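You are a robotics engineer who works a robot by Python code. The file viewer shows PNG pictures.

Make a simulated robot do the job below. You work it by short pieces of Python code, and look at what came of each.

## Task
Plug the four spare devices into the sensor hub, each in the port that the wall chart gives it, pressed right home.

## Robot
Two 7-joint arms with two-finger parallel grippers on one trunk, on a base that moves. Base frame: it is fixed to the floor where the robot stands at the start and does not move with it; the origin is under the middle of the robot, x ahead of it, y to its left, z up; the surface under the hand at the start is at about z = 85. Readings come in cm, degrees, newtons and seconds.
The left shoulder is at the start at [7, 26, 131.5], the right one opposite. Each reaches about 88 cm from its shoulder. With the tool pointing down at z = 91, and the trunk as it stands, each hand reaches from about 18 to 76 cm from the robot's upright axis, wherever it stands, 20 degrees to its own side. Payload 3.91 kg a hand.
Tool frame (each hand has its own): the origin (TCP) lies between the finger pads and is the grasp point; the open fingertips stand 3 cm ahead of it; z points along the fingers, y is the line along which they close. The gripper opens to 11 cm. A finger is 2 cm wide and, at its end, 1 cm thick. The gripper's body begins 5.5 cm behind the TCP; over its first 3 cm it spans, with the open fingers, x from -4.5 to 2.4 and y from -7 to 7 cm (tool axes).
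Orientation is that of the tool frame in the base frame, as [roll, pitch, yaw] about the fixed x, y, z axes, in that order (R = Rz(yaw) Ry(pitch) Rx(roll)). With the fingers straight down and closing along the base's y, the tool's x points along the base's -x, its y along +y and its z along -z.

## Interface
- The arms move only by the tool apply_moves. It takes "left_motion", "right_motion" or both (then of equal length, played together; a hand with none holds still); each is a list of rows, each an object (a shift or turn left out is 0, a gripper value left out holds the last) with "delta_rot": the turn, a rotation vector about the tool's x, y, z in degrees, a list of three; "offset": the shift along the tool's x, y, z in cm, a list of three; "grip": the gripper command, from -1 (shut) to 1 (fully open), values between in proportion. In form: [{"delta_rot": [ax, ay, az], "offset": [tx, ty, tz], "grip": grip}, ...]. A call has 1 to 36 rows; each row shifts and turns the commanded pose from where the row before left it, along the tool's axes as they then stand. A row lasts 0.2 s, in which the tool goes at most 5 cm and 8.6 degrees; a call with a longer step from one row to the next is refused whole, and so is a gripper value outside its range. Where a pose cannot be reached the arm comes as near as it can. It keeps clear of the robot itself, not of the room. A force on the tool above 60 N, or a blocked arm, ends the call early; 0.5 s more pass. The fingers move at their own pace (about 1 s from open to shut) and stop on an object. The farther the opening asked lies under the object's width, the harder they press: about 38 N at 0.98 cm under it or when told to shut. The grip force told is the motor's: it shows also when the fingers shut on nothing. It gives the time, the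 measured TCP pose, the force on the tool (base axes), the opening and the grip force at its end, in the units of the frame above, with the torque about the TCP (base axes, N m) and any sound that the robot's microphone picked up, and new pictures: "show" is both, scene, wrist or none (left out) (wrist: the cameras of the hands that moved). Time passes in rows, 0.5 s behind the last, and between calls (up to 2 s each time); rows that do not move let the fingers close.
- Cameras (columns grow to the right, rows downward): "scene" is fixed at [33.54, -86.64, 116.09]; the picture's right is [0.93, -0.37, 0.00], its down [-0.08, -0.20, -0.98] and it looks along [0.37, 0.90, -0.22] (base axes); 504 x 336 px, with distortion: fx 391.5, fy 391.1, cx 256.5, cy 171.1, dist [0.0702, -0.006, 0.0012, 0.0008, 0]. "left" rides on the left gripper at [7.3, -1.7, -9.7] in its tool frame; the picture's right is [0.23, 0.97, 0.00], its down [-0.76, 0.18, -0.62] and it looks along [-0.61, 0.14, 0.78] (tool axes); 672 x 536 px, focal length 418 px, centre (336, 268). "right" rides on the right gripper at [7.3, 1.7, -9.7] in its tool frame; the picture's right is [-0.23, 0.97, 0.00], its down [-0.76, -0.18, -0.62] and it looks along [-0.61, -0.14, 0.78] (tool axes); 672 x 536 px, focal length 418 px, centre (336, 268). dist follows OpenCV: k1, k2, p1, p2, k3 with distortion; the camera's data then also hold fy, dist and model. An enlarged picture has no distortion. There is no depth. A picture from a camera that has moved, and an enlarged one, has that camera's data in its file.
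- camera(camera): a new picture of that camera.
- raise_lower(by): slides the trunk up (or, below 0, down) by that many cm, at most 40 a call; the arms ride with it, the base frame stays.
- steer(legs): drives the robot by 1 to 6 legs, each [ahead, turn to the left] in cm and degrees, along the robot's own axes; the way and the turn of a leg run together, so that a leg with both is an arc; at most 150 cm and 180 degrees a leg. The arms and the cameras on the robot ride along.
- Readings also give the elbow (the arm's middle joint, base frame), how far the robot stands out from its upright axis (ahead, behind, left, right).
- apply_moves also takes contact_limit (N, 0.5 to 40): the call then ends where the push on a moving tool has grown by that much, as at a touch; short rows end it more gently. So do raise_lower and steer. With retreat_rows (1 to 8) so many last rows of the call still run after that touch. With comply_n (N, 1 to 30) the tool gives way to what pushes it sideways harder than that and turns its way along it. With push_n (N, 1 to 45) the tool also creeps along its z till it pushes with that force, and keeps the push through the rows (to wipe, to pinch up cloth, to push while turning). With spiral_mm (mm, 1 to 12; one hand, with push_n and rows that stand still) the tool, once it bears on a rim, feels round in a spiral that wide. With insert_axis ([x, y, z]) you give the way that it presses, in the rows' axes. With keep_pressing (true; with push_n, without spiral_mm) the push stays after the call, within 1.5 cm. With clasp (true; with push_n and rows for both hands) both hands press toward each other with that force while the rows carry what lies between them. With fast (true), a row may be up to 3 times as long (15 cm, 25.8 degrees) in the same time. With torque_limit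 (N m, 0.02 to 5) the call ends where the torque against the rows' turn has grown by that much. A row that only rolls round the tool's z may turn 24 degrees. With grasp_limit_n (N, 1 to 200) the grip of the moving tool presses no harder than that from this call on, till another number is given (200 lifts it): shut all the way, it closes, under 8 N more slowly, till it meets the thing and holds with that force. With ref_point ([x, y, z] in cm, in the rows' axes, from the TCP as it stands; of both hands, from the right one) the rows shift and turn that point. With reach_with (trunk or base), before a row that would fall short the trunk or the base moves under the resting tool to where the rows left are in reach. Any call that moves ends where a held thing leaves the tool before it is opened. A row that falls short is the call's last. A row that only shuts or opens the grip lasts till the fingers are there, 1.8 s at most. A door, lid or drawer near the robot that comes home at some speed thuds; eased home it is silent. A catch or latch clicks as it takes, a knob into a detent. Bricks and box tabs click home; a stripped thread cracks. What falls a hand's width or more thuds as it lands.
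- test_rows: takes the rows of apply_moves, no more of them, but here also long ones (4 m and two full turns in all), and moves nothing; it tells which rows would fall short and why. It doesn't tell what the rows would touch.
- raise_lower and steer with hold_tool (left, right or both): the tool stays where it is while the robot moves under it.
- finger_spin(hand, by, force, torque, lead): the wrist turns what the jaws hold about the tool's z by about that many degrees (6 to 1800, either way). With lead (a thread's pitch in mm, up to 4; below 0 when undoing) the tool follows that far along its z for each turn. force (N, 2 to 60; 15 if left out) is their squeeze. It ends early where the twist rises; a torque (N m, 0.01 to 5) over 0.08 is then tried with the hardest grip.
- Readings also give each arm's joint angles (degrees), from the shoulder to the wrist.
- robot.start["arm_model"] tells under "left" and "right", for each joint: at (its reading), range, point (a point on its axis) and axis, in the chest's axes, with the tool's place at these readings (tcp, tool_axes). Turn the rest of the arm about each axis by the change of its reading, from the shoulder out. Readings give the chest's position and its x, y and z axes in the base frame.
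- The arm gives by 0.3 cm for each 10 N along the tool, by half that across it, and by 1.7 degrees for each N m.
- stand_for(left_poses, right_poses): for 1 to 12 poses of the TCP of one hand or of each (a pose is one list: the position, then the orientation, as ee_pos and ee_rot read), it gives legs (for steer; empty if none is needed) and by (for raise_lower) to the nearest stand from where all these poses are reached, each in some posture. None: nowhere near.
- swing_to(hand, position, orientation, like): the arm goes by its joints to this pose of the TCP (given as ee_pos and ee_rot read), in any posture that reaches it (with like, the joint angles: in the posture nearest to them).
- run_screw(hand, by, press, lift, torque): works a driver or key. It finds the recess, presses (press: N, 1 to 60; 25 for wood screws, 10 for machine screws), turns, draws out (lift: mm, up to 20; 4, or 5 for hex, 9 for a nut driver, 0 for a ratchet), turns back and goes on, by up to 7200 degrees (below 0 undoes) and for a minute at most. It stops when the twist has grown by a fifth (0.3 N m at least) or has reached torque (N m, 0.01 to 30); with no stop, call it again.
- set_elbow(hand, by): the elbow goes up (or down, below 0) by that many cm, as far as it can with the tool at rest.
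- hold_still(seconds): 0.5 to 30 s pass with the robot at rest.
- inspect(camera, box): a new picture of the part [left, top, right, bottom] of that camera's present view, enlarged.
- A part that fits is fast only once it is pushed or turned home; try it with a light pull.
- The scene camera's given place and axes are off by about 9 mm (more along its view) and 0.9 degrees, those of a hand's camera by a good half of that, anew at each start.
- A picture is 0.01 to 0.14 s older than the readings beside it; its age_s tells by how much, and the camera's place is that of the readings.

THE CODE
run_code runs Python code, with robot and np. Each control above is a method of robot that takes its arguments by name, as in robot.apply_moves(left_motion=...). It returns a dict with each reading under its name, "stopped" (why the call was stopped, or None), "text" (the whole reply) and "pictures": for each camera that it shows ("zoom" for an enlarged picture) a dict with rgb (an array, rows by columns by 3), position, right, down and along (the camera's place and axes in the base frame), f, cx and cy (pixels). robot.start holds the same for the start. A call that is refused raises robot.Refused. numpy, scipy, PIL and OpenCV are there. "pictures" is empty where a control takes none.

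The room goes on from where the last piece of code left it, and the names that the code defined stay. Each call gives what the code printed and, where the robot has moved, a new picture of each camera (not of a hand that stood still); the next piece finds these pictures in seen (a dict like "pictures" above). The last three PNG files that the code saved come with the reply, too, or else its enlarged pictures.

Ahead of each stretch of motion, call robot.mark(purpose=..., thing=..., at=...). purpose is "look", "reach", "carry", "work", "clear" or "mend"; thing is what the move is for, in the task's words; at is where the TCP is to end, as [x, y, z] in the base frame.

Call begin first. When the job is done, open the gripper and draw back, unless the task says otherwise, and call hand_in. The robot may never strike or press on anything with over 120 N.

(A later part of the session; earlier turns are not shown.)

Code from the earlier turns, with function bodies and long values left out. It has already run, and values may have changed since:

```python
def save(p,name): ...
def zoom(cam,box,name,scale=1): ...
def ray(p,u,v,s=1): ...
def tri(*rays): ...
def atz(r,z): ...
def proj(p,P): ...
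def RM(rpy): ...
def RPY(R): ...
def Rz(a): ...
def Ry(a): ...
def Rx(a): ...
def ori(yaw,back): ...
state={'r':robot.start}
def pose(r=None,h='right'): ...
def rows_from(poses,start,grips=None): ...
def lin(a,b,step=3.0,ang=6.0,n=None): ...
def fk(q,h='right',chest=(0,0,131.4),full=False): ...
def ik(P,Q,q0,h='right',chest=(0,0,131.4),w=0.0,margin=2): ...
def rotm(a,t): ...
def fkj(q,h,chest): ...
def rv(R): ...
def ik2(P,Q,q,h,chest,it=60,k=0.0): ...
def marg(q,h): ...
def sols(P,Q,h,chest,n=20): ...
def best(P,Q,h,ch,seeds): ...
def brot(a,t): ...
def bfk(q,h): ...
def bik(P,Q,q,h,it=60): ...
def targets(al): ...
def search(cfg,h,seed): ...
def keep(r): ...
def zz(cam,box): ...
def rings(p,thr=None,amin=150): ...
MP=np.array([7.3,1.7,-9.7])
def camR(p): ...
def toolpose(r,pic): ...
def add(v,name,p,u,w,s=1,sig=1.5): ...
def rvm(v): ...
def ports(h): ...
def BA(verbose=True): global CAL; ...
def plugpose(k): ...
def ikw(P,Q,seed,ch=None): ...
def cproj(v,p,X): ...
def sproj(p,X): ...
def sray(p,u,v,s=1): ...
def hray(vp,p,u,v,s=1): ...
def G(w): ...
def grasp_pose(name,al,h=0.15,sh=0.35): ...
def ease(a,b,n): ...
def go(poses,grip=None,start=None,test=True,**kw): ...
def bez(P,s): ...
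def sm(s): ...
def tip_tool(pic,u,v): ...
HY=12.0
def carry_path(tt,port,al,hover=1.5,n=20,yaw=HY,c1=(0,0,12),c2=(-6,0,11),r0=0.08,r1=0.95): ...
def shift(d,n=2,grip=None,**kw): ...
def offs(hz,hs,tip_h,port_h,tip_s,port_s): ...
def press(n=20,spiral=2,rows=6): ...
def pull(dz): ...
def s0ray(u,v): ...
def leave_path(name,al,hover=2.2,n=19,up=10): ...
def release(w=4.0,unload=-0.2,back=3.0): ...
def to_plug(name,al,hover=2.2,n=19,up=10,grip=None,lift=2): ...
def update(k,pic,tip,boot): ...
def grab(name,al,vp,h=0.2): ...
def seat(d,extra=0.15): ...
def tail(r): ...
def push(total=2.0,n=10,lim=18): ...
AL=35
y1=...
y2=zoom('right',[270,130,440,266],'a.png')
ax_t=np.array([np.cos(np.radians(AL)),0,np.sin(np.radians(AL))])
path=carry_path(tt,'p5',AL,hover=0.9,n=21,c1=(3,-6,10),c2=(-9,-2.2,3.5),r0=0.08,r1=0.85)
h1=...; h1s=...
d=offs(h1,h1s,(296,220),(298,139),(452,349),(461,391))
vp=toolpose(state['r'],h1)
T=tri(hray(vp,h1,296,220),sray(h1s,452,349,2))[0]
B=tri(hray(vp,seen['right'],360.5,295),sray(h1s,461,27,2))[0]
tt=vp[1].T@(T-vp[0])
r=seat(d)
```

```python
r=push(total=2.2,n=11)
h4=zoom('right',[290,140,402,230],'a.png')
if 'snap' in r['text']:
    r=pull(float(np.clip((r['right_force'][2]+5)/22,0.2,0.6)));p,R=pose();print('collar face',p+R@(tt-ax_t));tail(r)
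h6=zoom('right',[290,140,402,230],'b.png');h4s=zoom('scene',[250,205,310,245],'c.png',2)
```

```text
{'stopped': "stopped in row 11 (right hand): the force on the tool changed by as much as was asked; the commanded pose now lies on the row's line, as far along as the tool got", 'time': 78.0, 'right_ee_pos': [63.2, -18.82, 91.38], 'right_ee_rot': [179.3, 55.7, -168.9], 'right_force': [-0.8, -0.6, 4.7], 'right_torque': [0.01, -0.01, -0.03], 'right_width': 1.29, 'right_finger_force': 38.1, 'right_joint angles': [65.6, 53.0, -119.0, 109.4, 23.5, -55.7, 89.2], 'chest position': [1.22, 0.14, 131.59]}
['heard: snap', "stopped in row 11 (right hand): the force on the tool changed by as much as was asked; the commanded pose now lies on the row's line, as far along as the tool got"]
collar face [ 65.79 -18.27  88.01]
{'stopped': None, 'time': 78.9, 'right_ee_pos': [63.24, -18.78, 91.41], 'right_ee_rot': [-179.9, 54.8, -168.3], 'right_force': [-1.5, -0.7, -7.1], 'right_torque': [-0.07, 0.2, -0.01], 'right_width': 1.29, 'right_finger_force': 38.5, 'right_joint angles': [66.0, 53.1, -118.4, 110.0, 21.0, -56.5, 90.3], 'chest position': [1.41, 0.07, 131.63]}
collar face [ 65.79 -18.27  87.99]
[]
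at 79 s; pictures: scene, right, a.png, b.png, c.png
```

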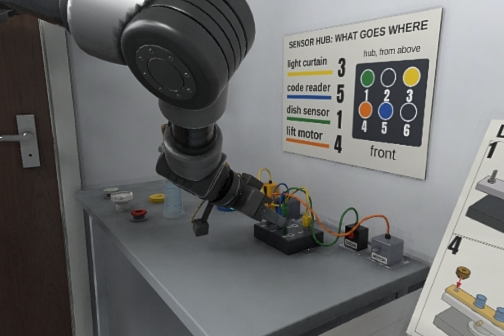

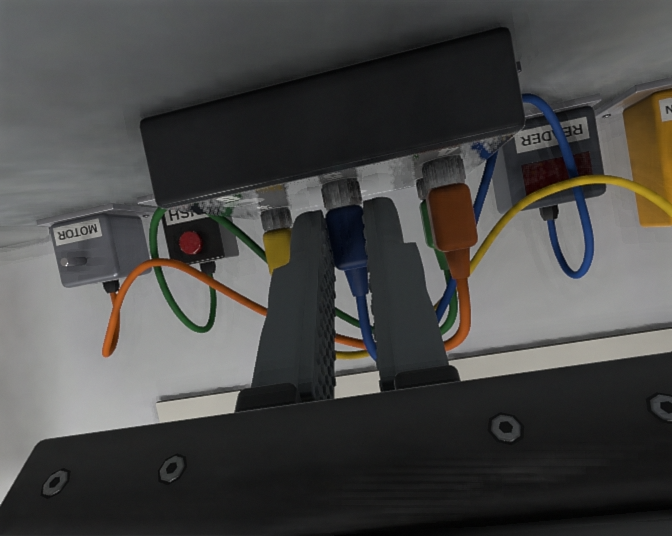

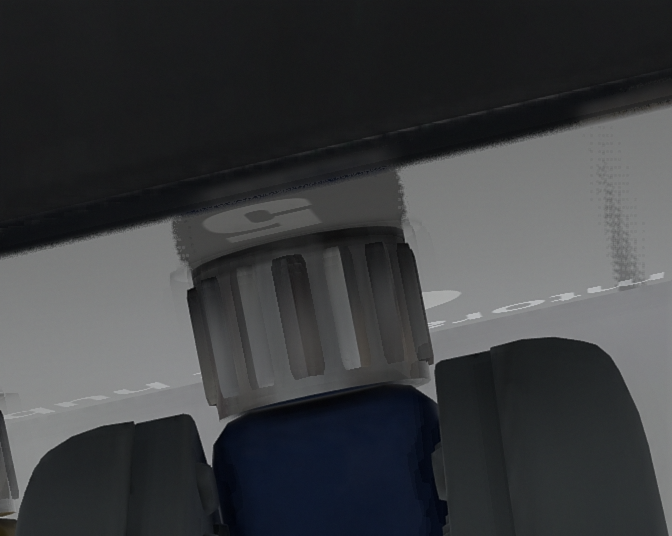

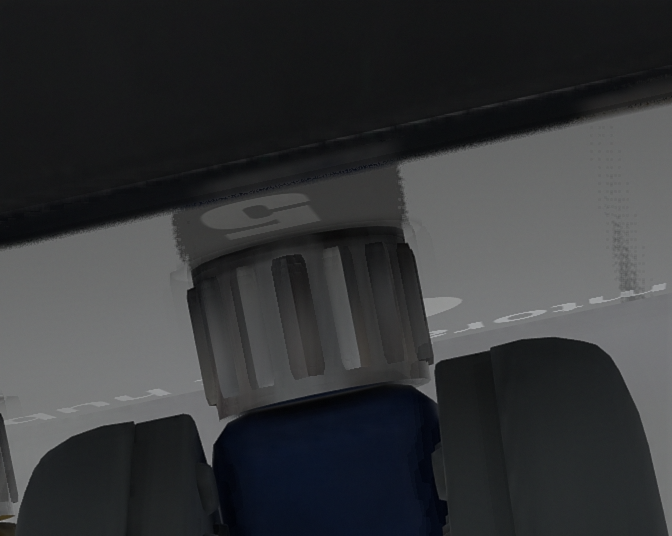

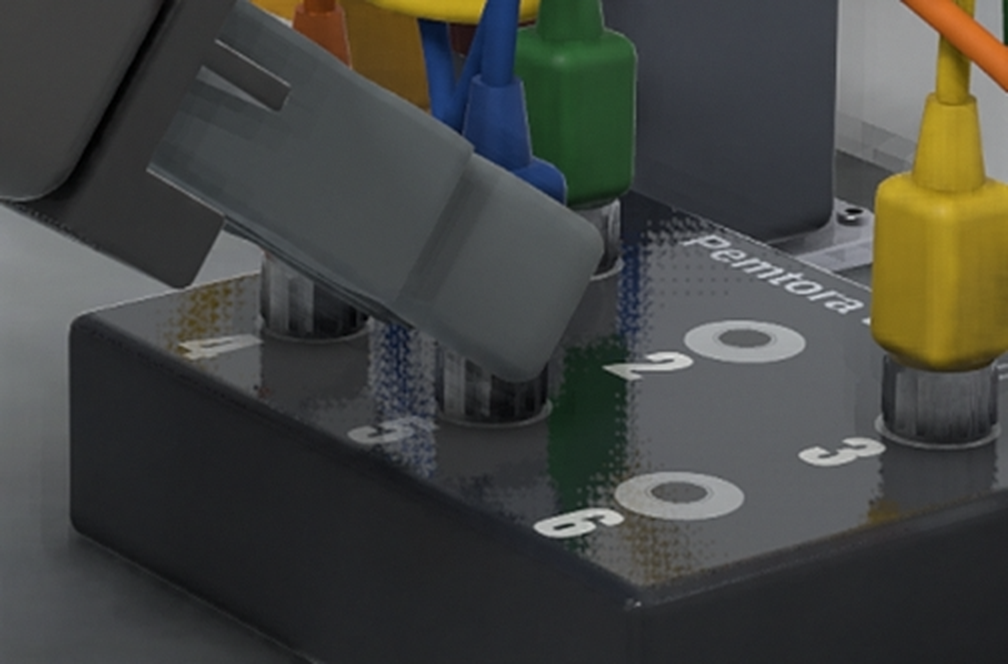

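```python
p,R=pose();f=lambda v:[float(x) for x in v]
rows=[{'offset':f(R.T@np.array([0,0,-0.3]))},{'grip':G(2.4)},{'offset':[0,0,-1]},{'offset':[0,0,-2]},{'offset':[0,0,-2.5]}]
for k,(b,u) in enumerate([(2.5,0.6),(2.2,1.2),(1.8,1.6),(1.3,1.6),(0.7,1.2)]):
    row={'offset':f(np.array([0,0,-b])+R.T@np.array([0,0,u]))}
    if k>=1: row['grip']=1.0
    rows.append(row)
end=p+R@np.sum([x.get('offset',[0,0,0]) for x in rows],0);print(end)
t=robot.test_rows(right_motion=rows)['text'];print(t)
if 'every row' in t:
    robot.mark(purpose='clear',thing='code reader plug (blue)',at=f(end))
    r=keep(robot.apply_moves(right_motion=rows));tail(r)
e1=zoom('scene',[250,195,325,245],'a.png',2);e2=zoom('scene',[235,160,415,280],'b.png',2)
e3=zoom('right',[220,0,460,192],'c.png')
```

```text
[ 52.03 -21.08 105.38]
right hand would fall short: row 10 (row 10: joint 4 at its end (1 is at the shoulder); short by 1.4 cm and 0.0 degrees; the last pose is in reach with the trunk moved by 5.0 cm; with reach_with the robot looks for a place from which the rows are in reach)
at 79 s; pictures: scene, a.png, b.png, c.png
```

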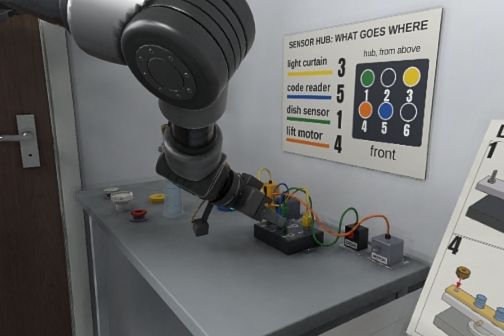

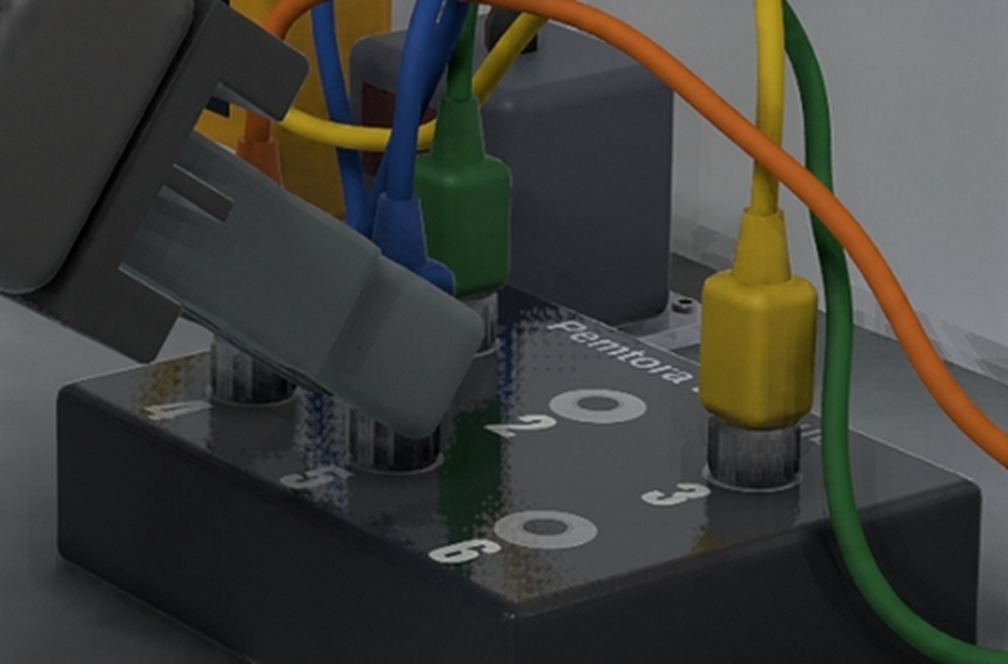

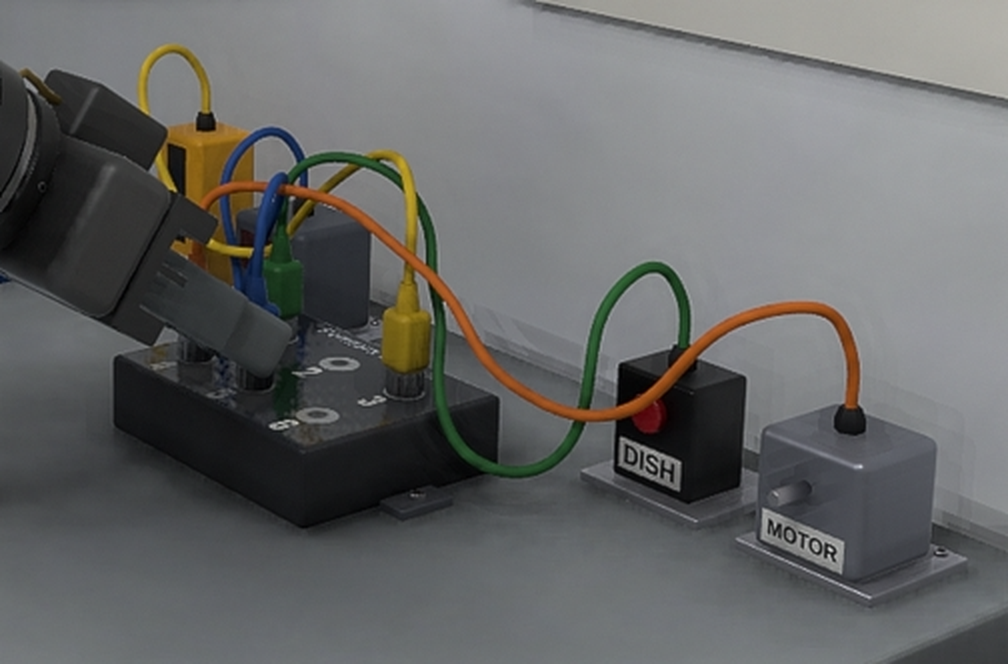

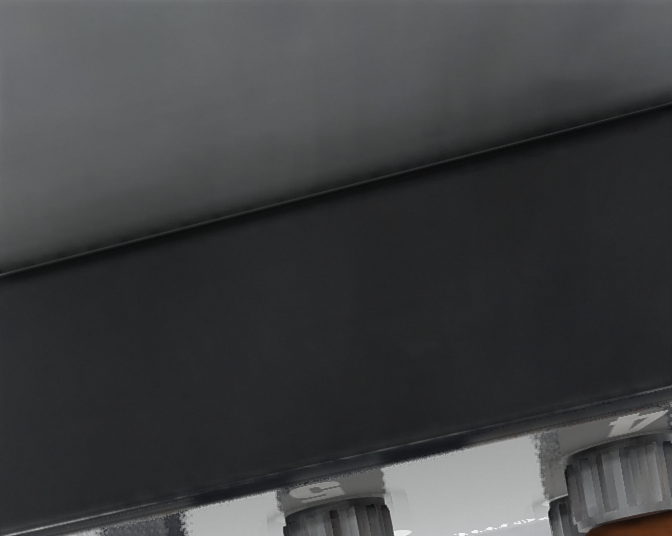

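```python
p,R=pose();a=p+[0,0,-0.3];z=R[:,2]
ps_=[(a,R),(a,R),(a-z*1,R),(a-z*3,R),(a-z*5.5,R)];gr=[None,G(2.4),None,None,None]
c=a-z*5.5
for k,(b,u,t_) in enumerate([(2.5,0.6,2),(2.2,1.2,6),(1.8,1.6,11),(1.3,1.6,16),(0.7,1.2,20)]):
    c=c-z*b+[0,0,u];ps_.append((c,ori(HY,-55+t_)));gr.append(1.0 if k>=1 else None)
rows=rows_from(ps_,(p,R),gr);rows[1]={'grip':G(2.4)}
t=robot.test_rows(right_motion=rows)['text'];print(t,c)
if 'every row' in t:
    robot.mark(purpose='clear',thing='code reader plug (blue)',at=f(c))
    r=keep(robot.apply_moves(right_motion=rows));tail(r)
    e1=zoom('scene',[250,195,325,245],'a.png',2);e2=zoom('scene',[70,100,430,335],'b.png',2)
    e3=zoom('right',[220,20,460,212],'c.png')
```

```text
every row is in reach [ 52.03 -21.08 105.38]
{'stopped': None, 'time': 82.0, 'right_ee_pos': [52.02, -21.07, 105.41], 'right_ee_rot': [179.5, 35.2, -167.8], 'right_force': [-0.5, 0.2, 0.6], 'right_torque': [0.01, -0.01, -0.02], 'right_width': 11.03, 'right_finger_force': 0.1, 'right_joint angles': [119.0, 43.9, -146.3, 142.4, -46.3, -47.5, 171.7], 'chest position': [1.4, 0.13, 131.76]}
[]
at 82 s; pictures: scene, right, a.png, b.png, c.png
```

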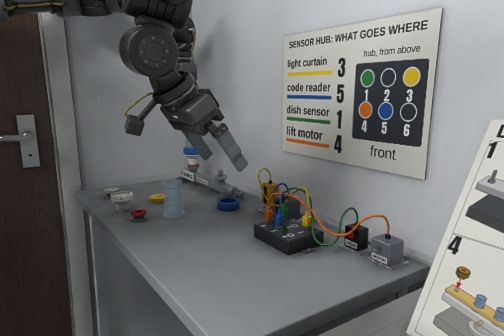

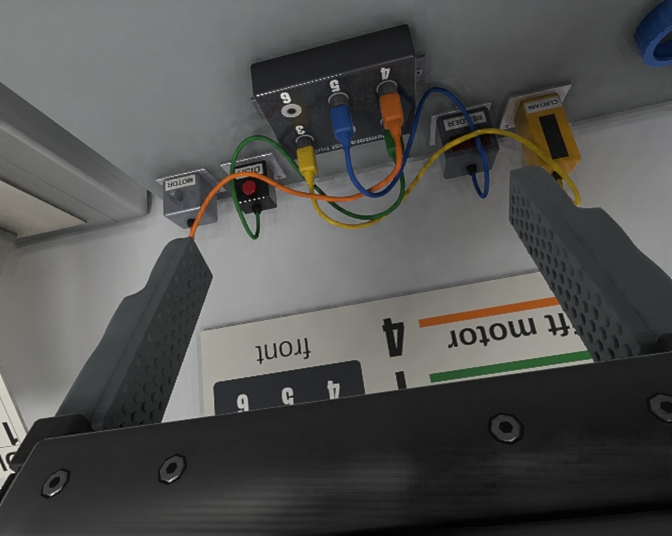

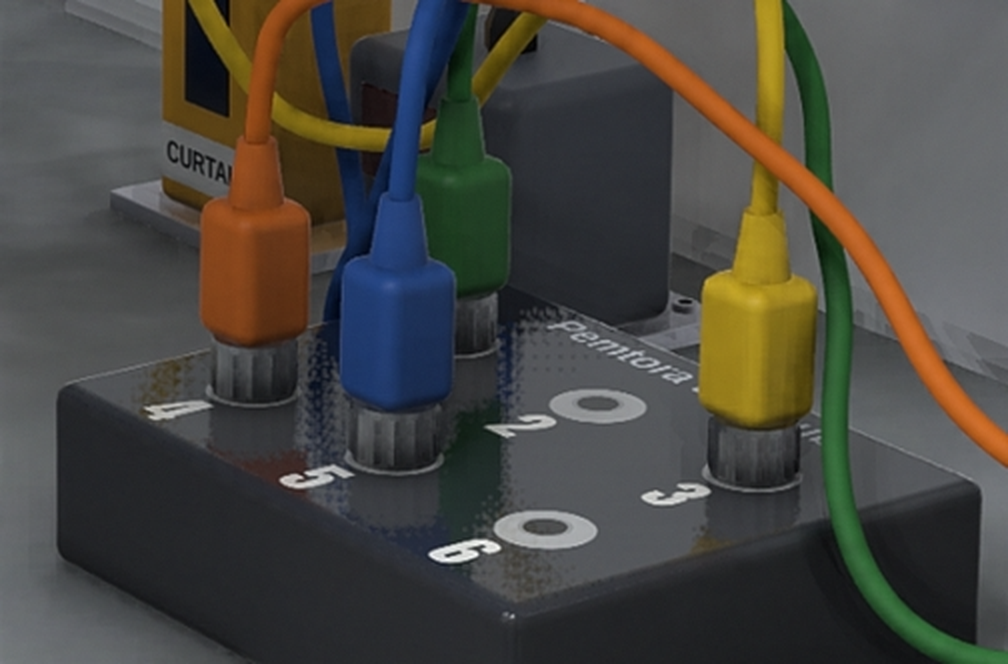

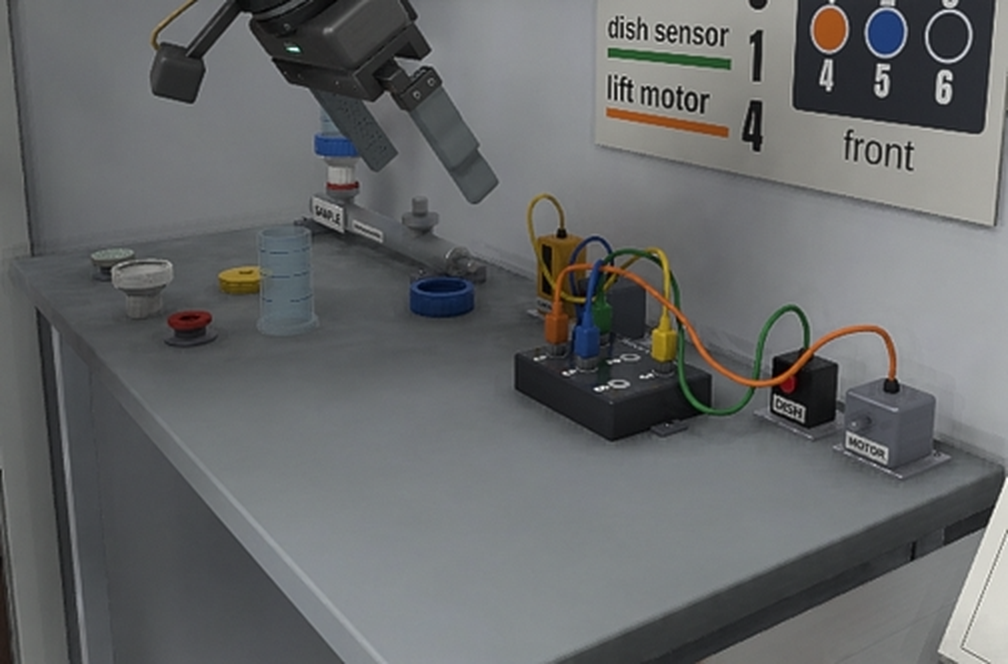

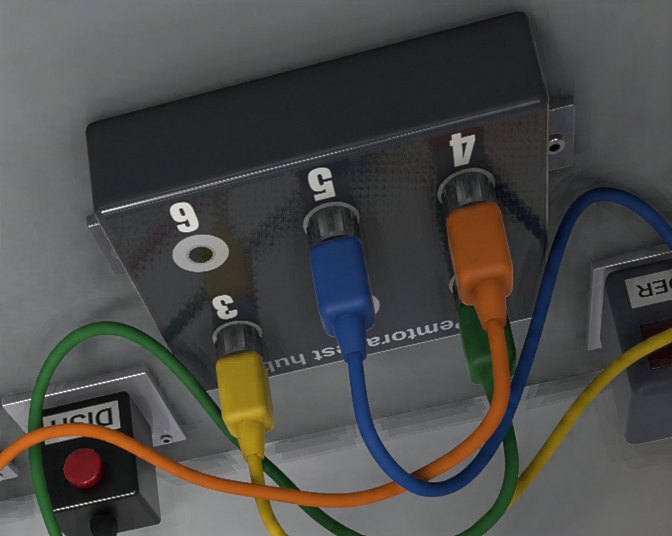

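Request:
hand_in()

```text
Handed in.
```

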